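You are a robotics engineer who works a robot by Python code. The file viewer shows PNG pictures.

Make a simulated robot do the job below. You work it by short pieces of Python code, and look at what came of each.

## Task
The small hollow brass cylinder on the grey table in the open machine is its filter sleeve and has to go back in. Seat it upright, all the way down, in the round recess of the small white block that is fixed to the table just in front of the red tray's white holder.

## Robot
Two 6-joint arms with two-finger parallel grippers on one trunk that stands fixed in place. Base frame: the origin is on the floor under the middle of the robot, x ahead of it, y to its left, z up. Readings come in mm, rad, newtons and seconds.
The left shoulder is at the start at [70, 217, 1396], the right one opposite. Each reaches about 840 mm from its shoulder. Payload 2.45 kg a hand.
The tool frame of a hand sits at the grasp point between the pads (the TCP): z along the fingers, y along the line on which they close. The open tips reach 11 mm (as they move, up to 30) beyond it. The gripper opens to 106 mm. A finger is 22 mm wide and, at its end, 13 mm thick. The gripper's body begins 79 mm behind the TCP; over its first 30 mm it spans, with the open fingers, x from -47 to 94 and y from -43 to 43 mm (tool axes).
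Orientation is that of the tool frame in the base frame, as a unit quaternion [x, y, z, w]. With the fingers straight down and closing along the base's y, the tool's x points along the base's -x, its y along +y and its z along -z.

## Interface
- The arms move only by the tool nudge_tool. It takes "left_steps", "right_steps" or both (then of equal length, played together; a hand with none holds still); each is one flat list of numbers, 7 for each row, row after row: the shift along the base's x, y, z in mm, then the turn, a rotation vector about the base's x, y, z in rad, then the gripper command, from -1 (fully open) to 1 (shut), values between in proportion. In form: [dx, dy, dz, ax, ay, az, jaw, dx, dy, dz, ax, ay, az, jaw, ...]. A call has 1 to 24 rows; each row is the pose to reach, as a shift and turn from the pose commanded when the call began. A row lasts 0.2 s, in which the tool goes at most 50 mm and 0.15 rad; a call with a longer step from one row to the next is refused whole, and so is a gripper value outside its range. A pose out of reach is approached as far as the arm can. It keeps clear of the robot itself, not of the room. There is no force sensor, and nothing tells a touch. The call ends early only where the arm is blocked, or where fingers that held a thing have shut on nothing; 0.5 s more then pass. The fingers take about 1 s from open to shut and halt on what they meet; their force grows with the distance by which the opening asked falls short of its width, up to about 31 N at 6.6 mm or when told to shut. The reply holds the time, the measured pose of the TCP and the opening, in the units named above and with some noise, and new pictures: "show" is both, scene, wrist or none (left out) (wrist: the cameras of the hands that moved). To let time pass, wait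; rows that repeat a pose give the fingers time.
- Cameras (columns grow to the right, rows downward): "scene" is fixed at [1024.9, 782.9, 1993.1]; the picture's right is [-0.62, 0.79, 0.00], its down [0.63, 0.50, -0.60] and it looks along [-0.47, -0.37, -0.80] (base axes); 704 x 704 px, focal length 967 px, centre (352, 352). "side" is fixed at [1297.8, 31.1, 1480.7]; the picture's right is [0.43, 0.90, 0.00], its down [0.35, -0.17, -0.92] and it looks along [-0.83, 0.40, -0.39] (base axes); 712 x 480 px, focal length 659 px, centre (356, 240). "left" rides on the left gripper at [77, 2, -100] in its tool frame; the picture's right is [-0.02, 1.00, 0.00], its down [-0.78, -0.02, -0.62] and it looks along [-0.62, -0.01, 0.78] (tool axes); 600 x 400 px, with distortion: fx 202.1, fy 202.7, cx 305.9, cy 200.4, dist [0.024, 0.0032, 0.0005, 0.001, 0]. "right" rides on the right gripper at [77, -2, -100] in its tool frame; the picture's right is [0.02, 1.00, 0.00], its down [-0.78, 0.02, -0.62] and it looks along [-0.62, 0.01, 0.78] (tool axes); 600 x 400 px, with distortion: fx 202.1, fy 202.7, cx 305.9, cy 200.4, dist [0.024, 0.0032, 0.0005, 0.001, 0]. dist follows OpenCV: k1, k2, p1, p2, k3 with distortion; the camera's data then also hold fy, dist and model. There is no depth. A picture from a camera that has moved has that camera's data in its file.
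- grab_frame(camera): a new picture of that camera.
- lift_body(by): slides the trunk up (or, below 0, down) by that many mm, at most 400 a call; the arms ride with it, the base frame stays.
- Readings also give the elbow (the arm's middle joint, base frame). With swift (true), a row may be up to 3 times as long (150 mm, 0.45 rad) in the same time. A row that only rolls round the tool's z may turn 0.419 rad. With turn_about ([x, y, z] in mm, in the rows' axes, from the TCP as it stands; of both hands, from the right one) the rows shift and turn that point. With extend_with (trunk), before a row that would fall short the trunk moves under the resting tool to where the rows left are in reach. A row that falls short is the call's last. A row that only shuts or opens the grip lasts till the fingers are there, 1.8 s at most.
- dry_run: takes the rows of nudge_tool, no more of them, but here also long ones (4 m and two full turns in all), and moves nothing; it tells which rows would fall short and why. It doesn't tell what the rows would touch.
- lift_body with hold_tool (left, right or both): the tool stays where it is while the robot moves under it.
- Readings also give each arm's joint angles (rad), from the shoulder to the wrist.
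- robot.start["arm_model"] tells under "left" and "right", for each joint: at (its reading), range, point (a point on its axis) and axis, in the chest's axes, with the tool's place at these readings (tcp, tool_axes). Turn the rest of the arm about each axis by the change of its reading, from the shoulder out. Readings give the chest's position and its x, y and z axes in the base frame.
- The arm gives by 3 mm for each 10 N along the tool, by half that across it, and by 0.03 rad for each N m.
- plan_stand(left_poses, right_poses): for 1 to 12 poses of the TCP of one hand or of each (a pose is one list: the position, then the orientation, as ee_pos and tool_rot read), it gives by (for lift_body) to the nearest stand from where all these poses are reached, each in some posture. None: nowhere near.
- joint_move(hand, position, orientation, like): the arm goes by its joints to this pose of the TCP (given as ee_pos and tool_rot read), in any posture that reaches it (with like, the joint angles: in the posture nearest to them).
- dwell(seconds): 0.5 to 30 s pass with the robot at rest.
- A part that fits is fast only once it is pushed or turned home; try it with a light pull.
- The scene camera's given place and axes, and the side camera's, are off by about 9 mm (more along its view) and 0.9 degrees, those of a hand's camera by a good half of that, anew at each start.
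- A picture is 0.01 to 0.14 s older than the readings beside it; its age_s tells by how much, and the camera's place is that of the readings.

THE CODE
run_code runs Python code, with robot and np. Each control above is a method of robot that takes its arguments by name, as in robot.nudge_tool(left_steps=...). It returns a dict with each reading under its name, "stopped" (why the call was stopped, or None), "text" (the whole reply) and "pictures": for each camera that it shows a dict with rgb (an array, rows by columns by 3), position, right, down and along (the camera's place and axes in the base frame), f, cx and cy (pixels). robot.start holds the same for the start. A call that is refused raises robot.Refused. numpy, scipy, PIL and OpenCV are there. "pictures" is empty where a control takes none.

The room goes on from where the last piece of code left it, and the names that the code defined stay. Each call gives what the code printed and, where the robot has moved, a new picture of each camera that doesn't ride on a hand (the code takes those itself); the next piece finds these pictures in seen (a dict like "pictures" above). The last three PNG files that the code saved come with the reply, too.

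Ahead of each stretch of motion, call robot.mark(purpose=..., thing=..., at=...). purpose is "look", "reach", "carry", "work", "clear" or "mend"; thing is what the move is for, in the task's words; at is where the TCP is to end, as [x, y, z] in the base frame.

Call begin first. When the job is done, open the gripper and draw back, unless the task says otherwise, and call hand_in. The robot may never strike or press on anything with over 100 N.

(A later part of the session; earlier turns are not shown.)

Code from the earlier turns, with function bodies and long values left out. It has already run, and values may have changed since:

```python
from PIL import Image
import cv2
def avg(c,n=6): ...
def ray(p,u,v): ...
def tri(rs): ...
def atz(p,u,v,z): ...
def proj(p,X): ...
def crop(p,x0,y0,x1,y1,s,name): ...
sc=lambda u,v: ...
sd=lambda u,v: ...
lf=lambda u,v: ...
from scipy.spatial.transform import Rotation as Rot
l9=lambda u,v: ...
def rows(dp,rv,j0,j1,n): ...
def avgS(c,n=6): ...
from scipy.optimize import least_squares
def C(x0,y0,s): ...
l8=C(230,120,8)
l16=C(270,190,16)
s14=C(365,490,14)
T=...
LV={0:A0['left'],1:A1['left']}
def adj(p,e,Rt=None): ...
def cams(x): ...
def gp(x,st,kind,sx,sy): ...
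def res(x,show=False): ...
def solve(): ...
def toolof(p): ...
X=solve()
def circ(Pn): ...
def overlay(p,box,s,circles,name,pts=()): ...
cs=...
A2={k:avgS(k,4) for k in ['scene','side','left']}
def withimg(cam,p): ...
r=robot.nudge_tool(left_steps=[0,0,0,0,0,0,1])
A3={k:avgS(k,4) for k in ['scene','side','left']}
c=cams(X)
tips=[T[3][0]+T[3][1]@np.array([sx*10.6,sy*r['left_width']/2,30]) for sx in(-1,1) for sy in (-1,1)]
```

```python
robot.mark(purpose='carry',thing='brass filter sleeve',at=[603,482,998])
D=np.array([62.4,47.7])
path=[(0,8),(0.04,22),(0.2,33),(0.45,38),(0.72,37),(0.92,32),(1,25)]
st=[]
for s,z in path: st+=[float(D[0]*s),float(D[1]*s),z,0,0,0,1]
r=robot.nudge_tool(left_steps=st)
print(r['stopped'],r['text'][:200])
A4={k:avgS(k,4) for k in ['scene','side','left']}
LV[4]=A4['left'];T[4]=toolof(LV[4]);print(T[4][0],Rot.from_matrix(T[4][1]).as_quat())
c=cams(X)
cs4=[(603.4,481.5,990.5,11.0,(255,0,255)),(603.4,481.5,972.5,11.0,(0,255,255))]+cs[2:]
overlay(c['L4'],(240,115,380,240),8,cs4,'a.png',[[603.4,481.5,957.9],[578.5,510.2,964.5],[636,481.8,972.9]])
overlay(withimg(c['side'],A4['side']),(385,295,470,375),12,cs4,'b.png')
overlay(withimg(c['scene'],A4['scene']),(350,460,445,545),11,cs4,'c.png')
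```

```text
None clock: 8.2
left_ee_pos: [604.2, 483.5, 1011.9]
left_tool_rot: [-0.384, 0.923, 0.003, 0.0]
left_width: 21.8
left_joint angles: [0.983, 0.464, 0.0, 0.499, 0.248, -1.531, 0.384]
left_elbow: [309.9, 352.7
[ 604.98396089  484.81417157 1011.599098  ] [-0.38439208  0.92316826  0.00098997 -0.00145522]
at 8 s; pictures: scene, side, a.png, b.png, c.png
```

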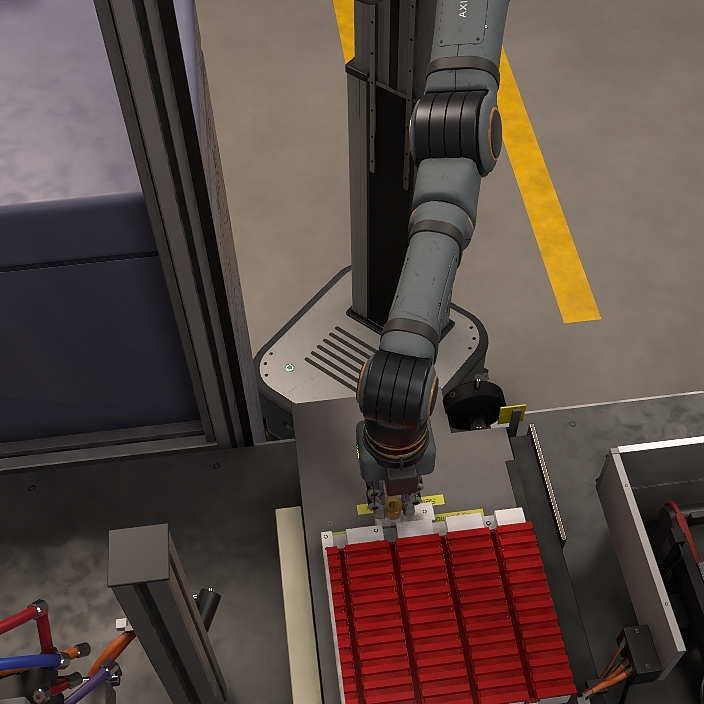

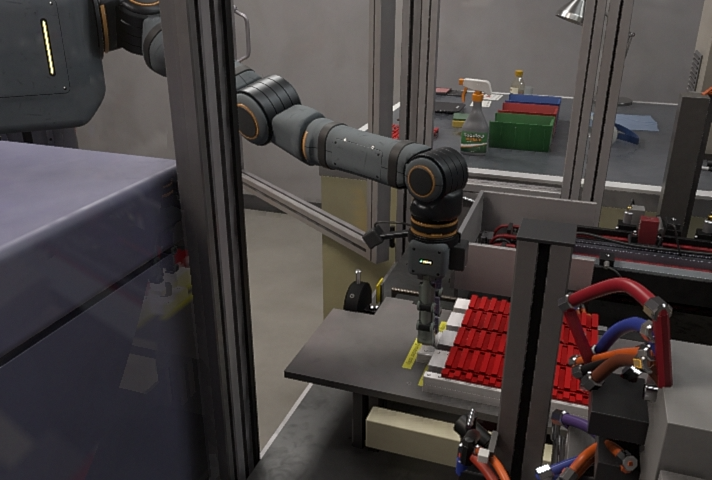

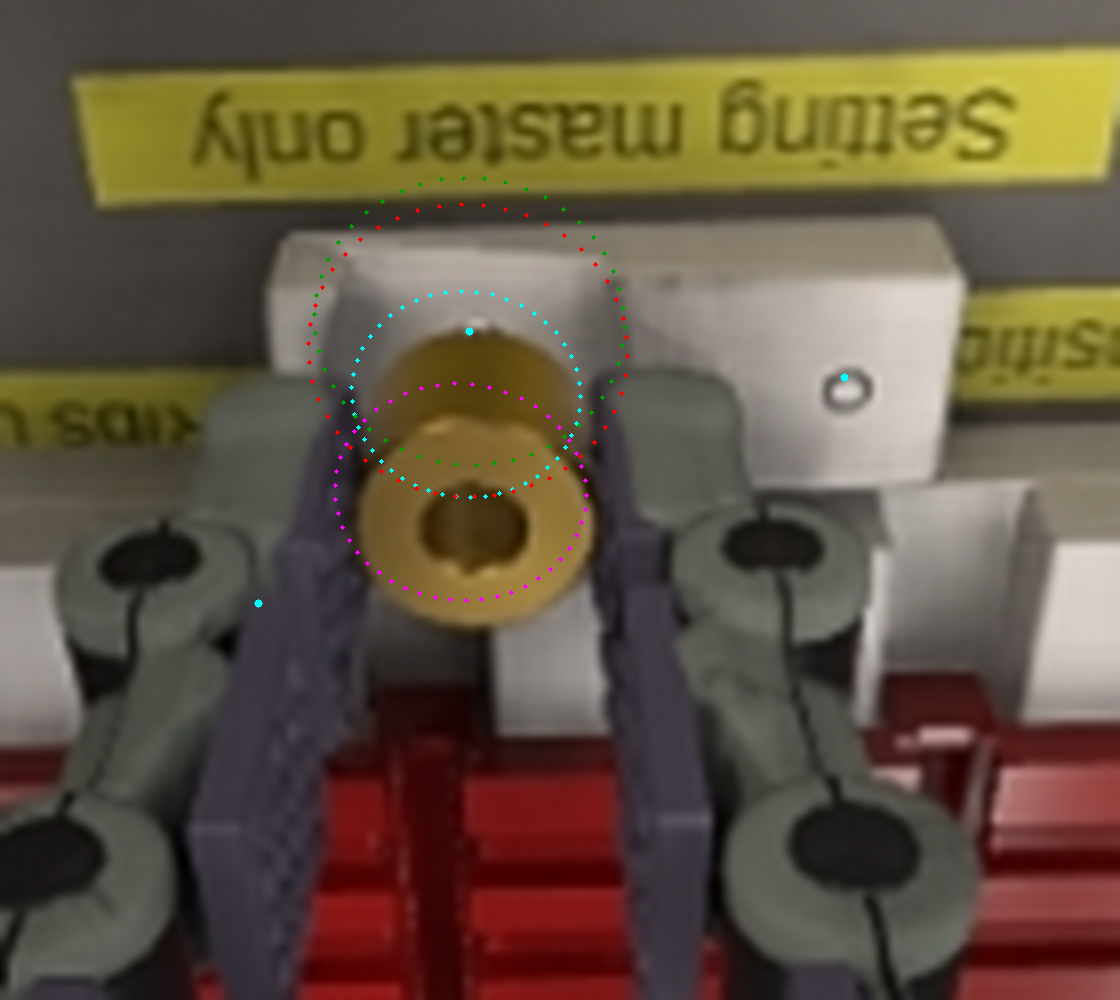

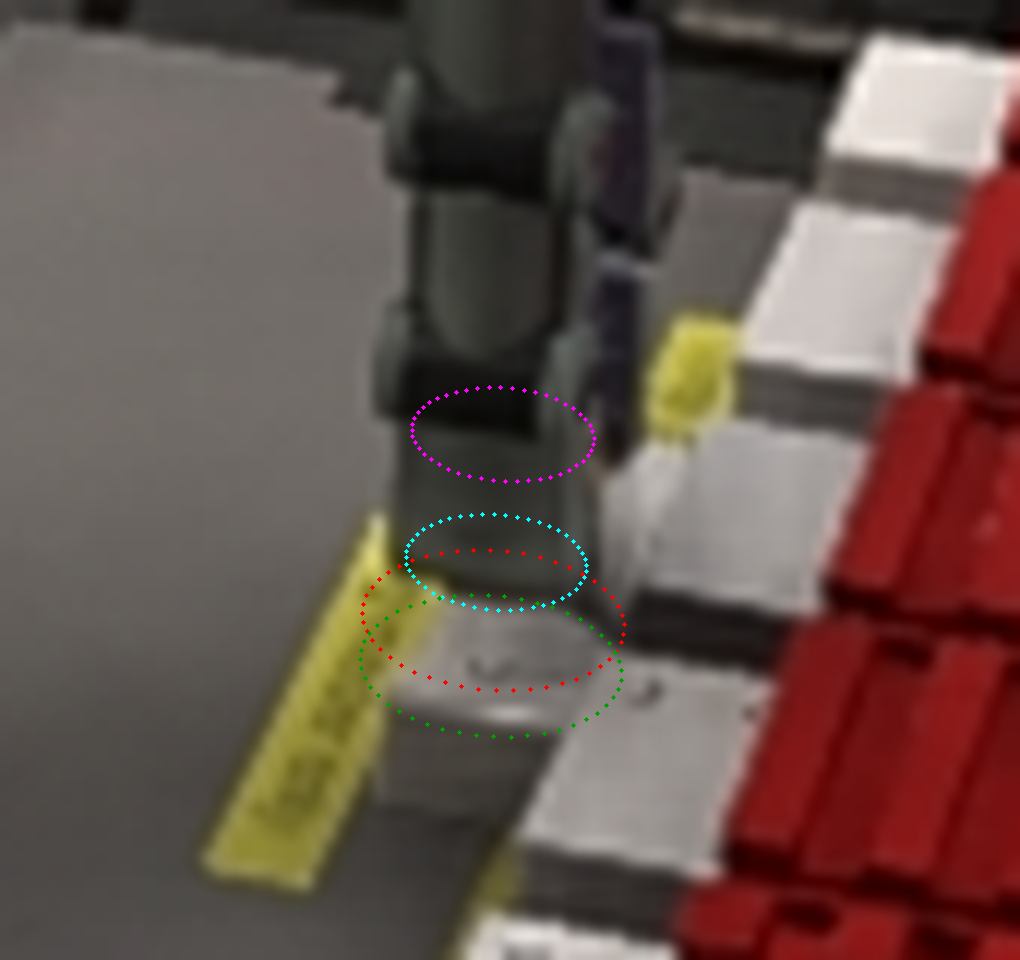

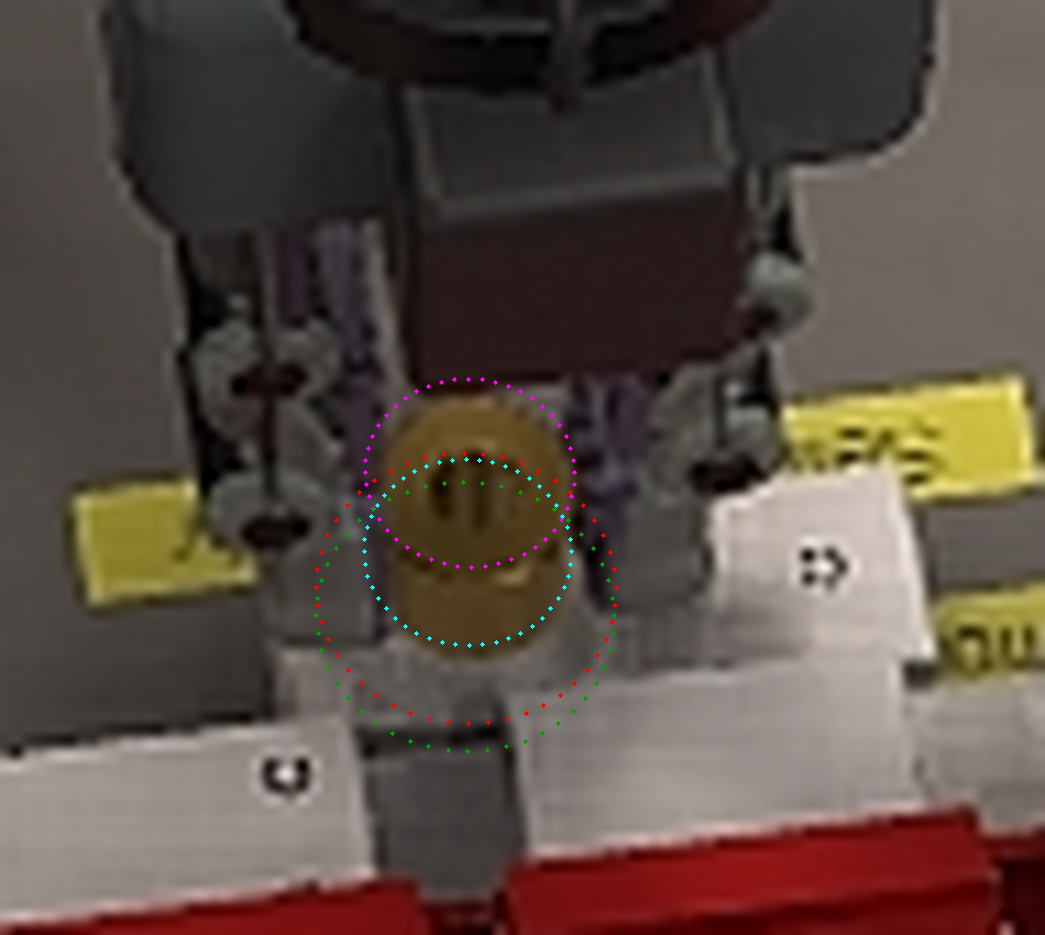

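```python
st=[-0.7,-1.5,-6,0,0,0,1, -0.7,-1.5,-11,0,0,0,1, -0.7,-1.5,-14.5,0,0,0,1, -0.7,-1.5,-16.7,0,0,0,1]
print(robot.dry_run(left_steps=st)['text'])
robot.mark(purpose='carry',thing='brass filter sleeve',at=[603.5,482,997])
r=robot.nudge_tool(left_steps=st)
print(r['stopped'],r['text'][:200])
A5={k:avgS(k,4) for k in ['scene','side','left']}
LV[5]=A5['left'];T[5]=toolof(LV[5]);print(T[5][0],Rot.from_matrix(T[5][1]).as_quat())
c=cams(X)
cs5=[(603.4,481.5,975.5,11.0,(255,0,255)),(603.4,481.5,957.7,11.0,(0,255,255))]+cs[2:3]
overlay(c['L5'],(240,115,380,240),8,cs5,'a.png',[[578.5,510.2,964.5],[636,481.8,972.9]])
overlay(withimg(c['side'],A5['side']),(385,295,470,375),12,cs5,'b.png')
overlay(withimg(c['scene'],A5['scene']),(350,460,445,545),11,cs5,'c.png')
```

```text
every row is in reach
None clock: 9.4
left_ee_pos: [603.0, 483.6, 997.5]
left_tool_rot: [-0.384, 0.923, 0.003, 0.0]
left_width: 21.8
left_joint angles: [1.007, 0.454, 0.0, 0.412, 0.234, -1.468, 0.374]
left_elbow: [310.9, 348.1,
[603.94273812 482.53057957 996.990895  ] [-0.38483593  0.92298275  0.00171534 -0.00109953]
at 9 s; pictures: scene, side, a.png, b.png, c.png
```

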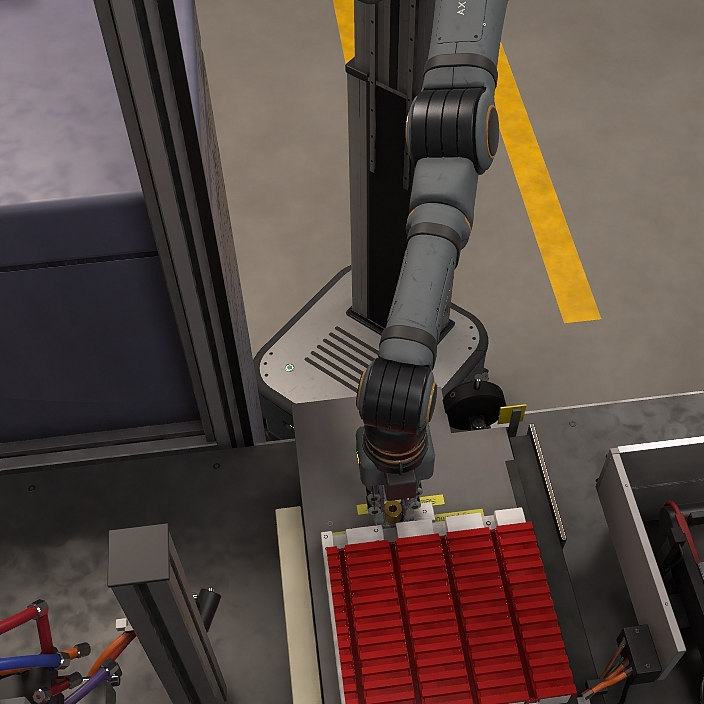

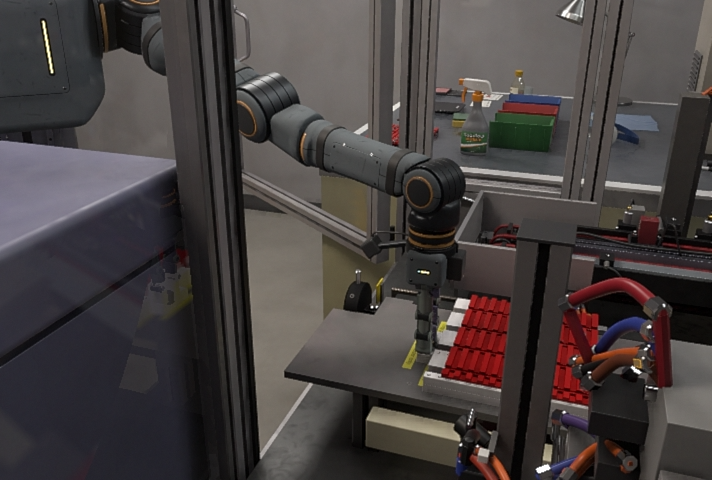

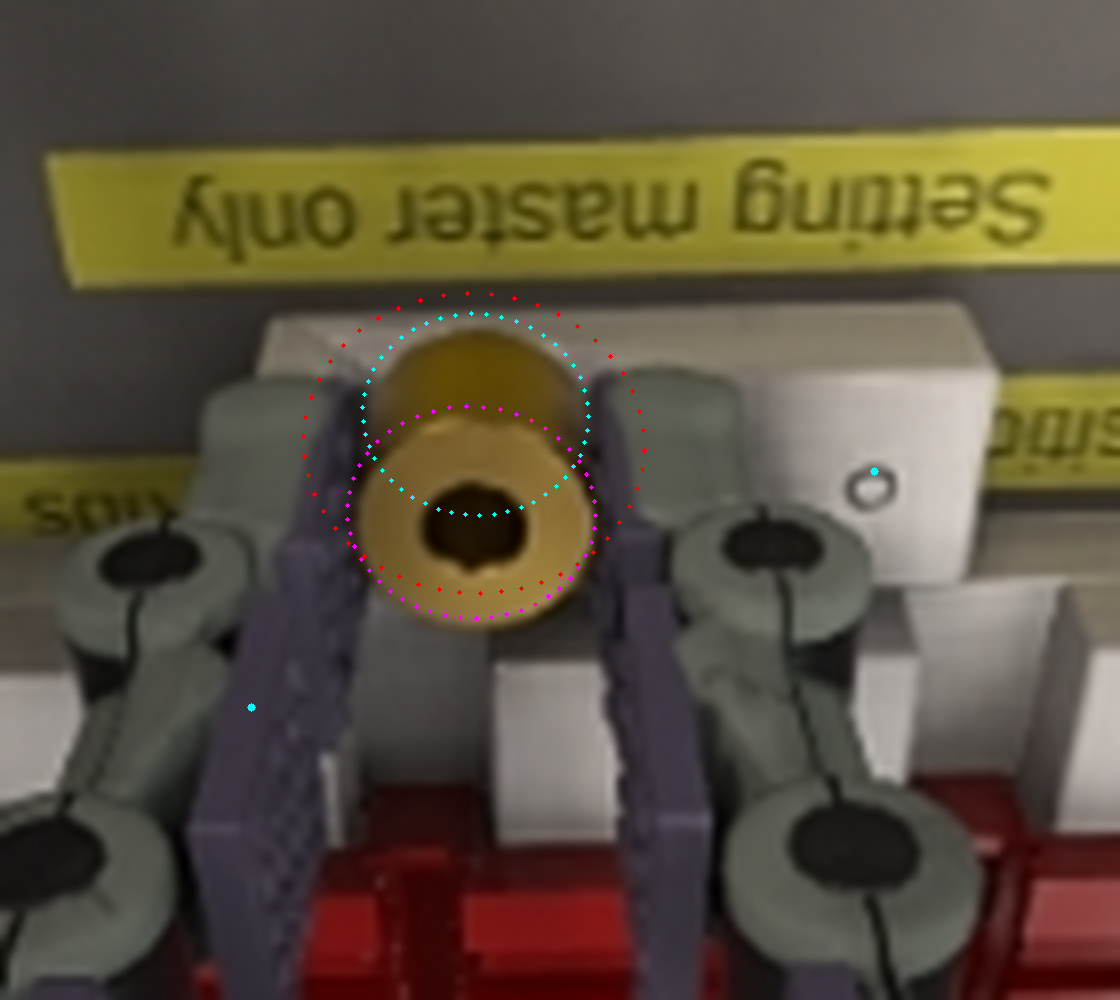

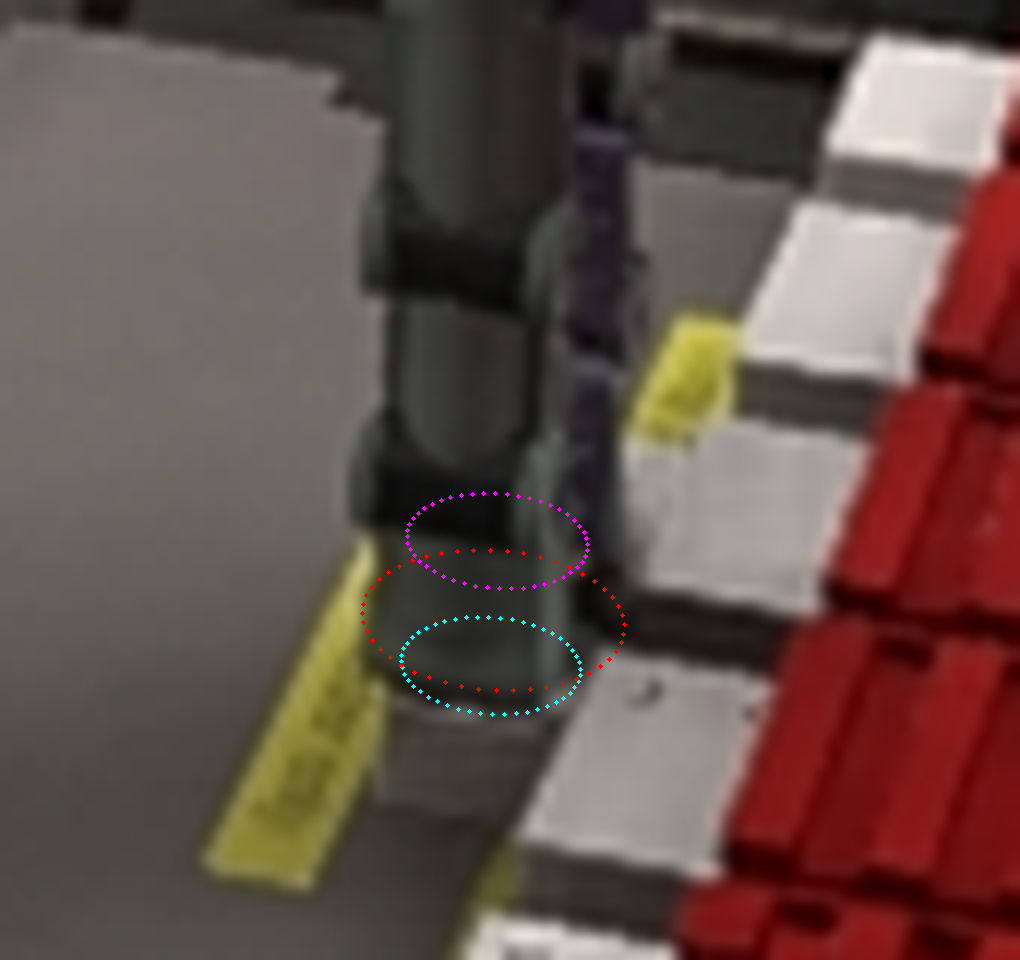

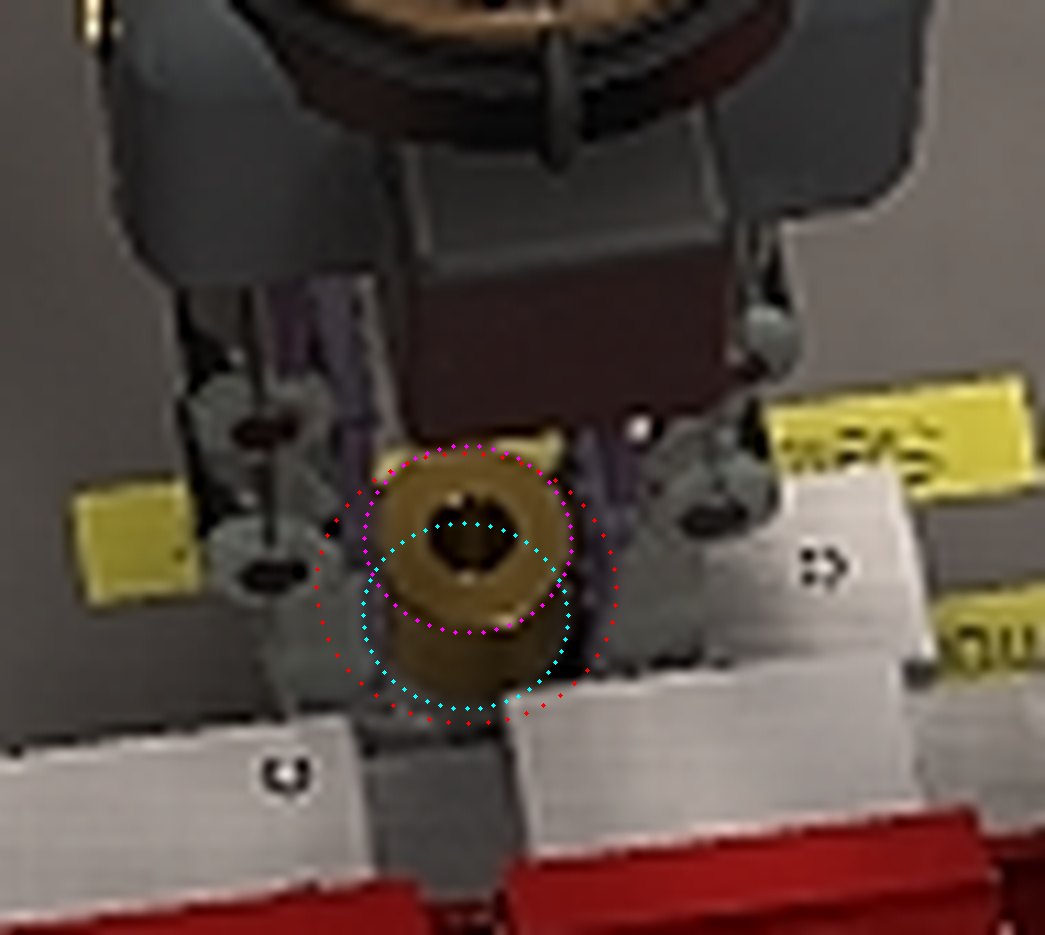

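```python
robot.mark(purpose='clear',thing='brass filter sleeve',at=[573,452,1100])
st=[0,0,0,0,0,0,0.25, 0,0,10,0,0,0,0.25, -2,-2,32,0,0,0,0.2, -10,-10,62,0,0,0,-0.1, -22,-22,90,0,0,0,-0.45, -30,-30,105,0,0,0,-0.7]
r=robot.nudge_tool(left_steps=st)
print(r['stopped'],r['text'][:200])
A6={k:avgS(k,5) for k in ['scene','side','left']}
LV[6]=A6['left'];T[6]=toolof(LV[6])
c=cams(X)
overlay(c['L6'],(255,125,365,215),10,cs5,'a.png',[[578.5,510.2,964.5],[636,481.8,972.9]])
overlay(withimg(c['side'],A6['side']),(395,315,465,375),14,cs5,'b.png')
overlay(withimg(c['scene'],A6['scene']),(355,480,445,545),12,cs5,'c.png')
```

```text
None clock: 12.2
left_ee_pos: [570.5, 450.9, 1101.6]
left_tool_rot: [-0.385, 0.923, 0.0, -0.001]
left_width: 90.3
left_joint angles: [0.756, 0.534, 0.0, 1.136, 0.41, -1.934, 0.557]
left_elbow: [265.6, 366.
at 12 s; pictures: scene, side, a.png, b.png, c.png
```

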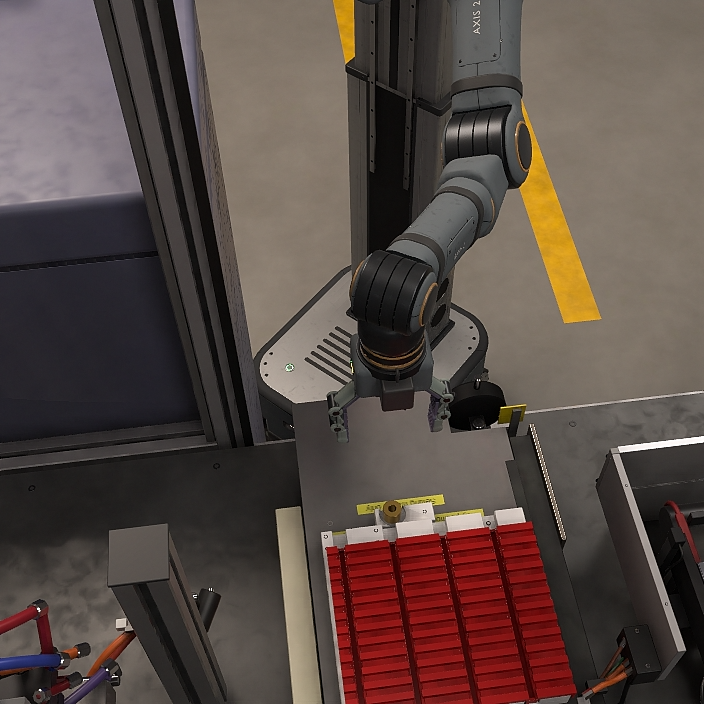

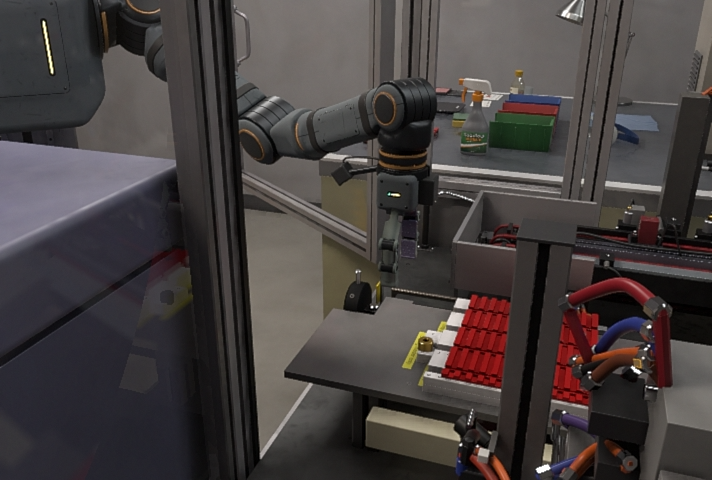

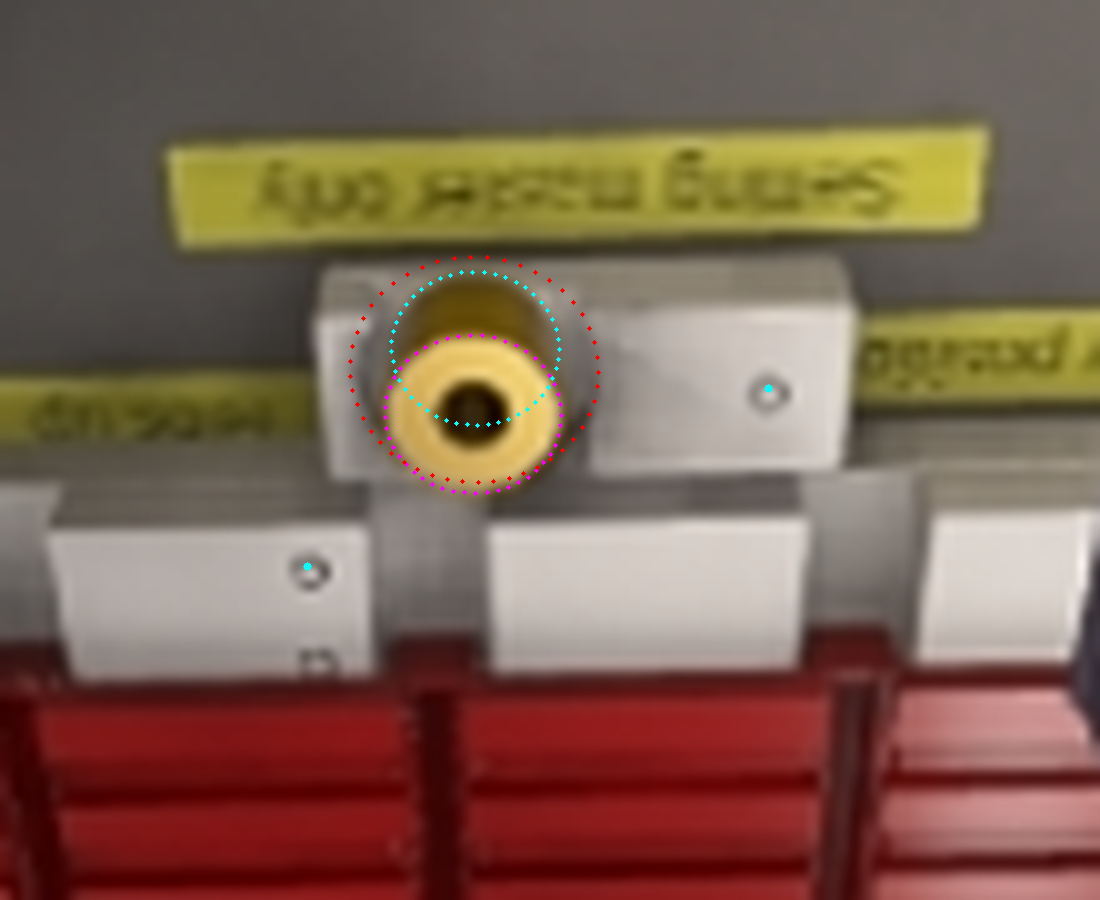

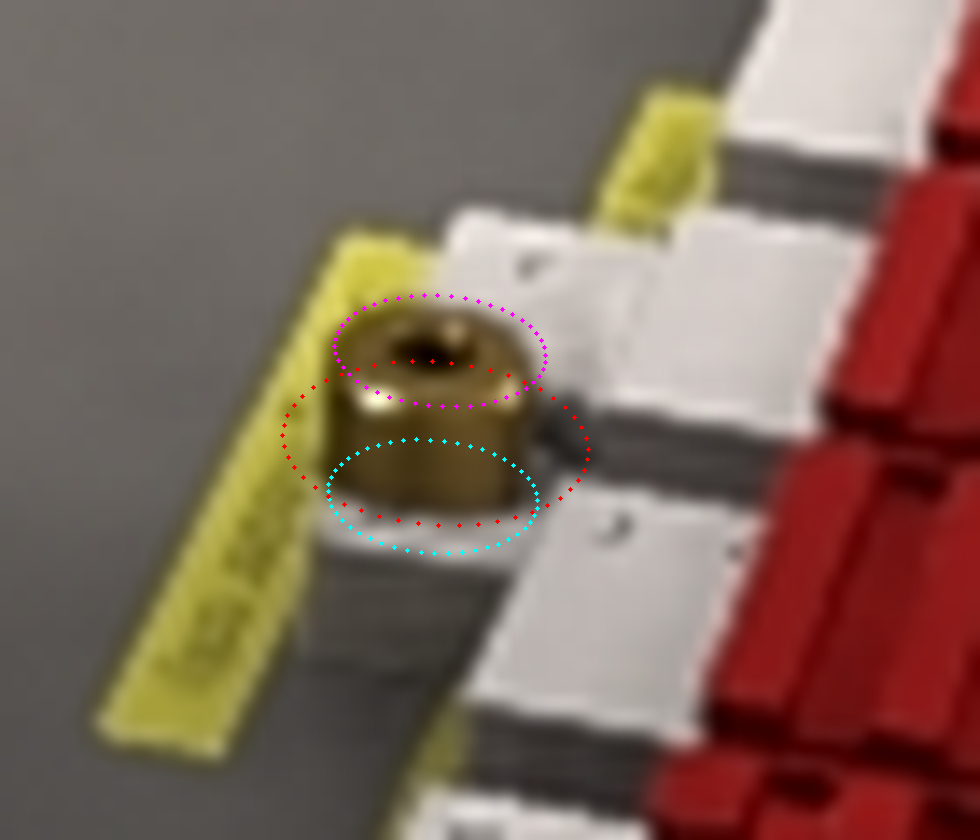

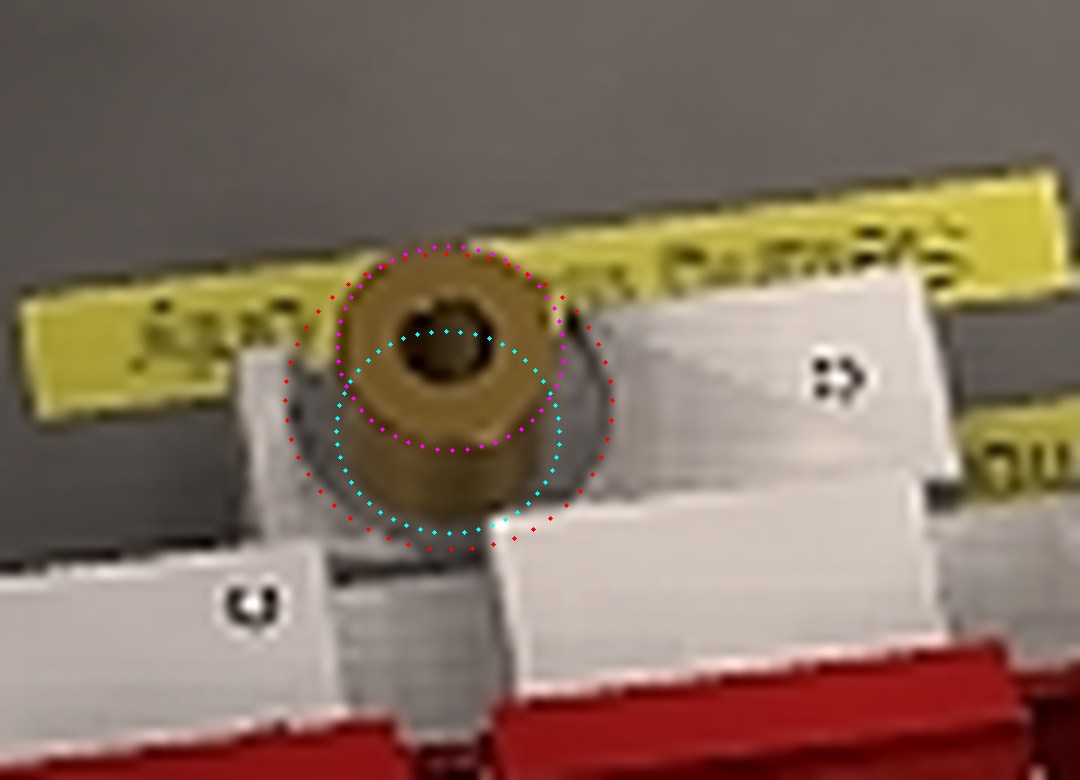

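Request:
hand_in()

```text
Handed in.
```

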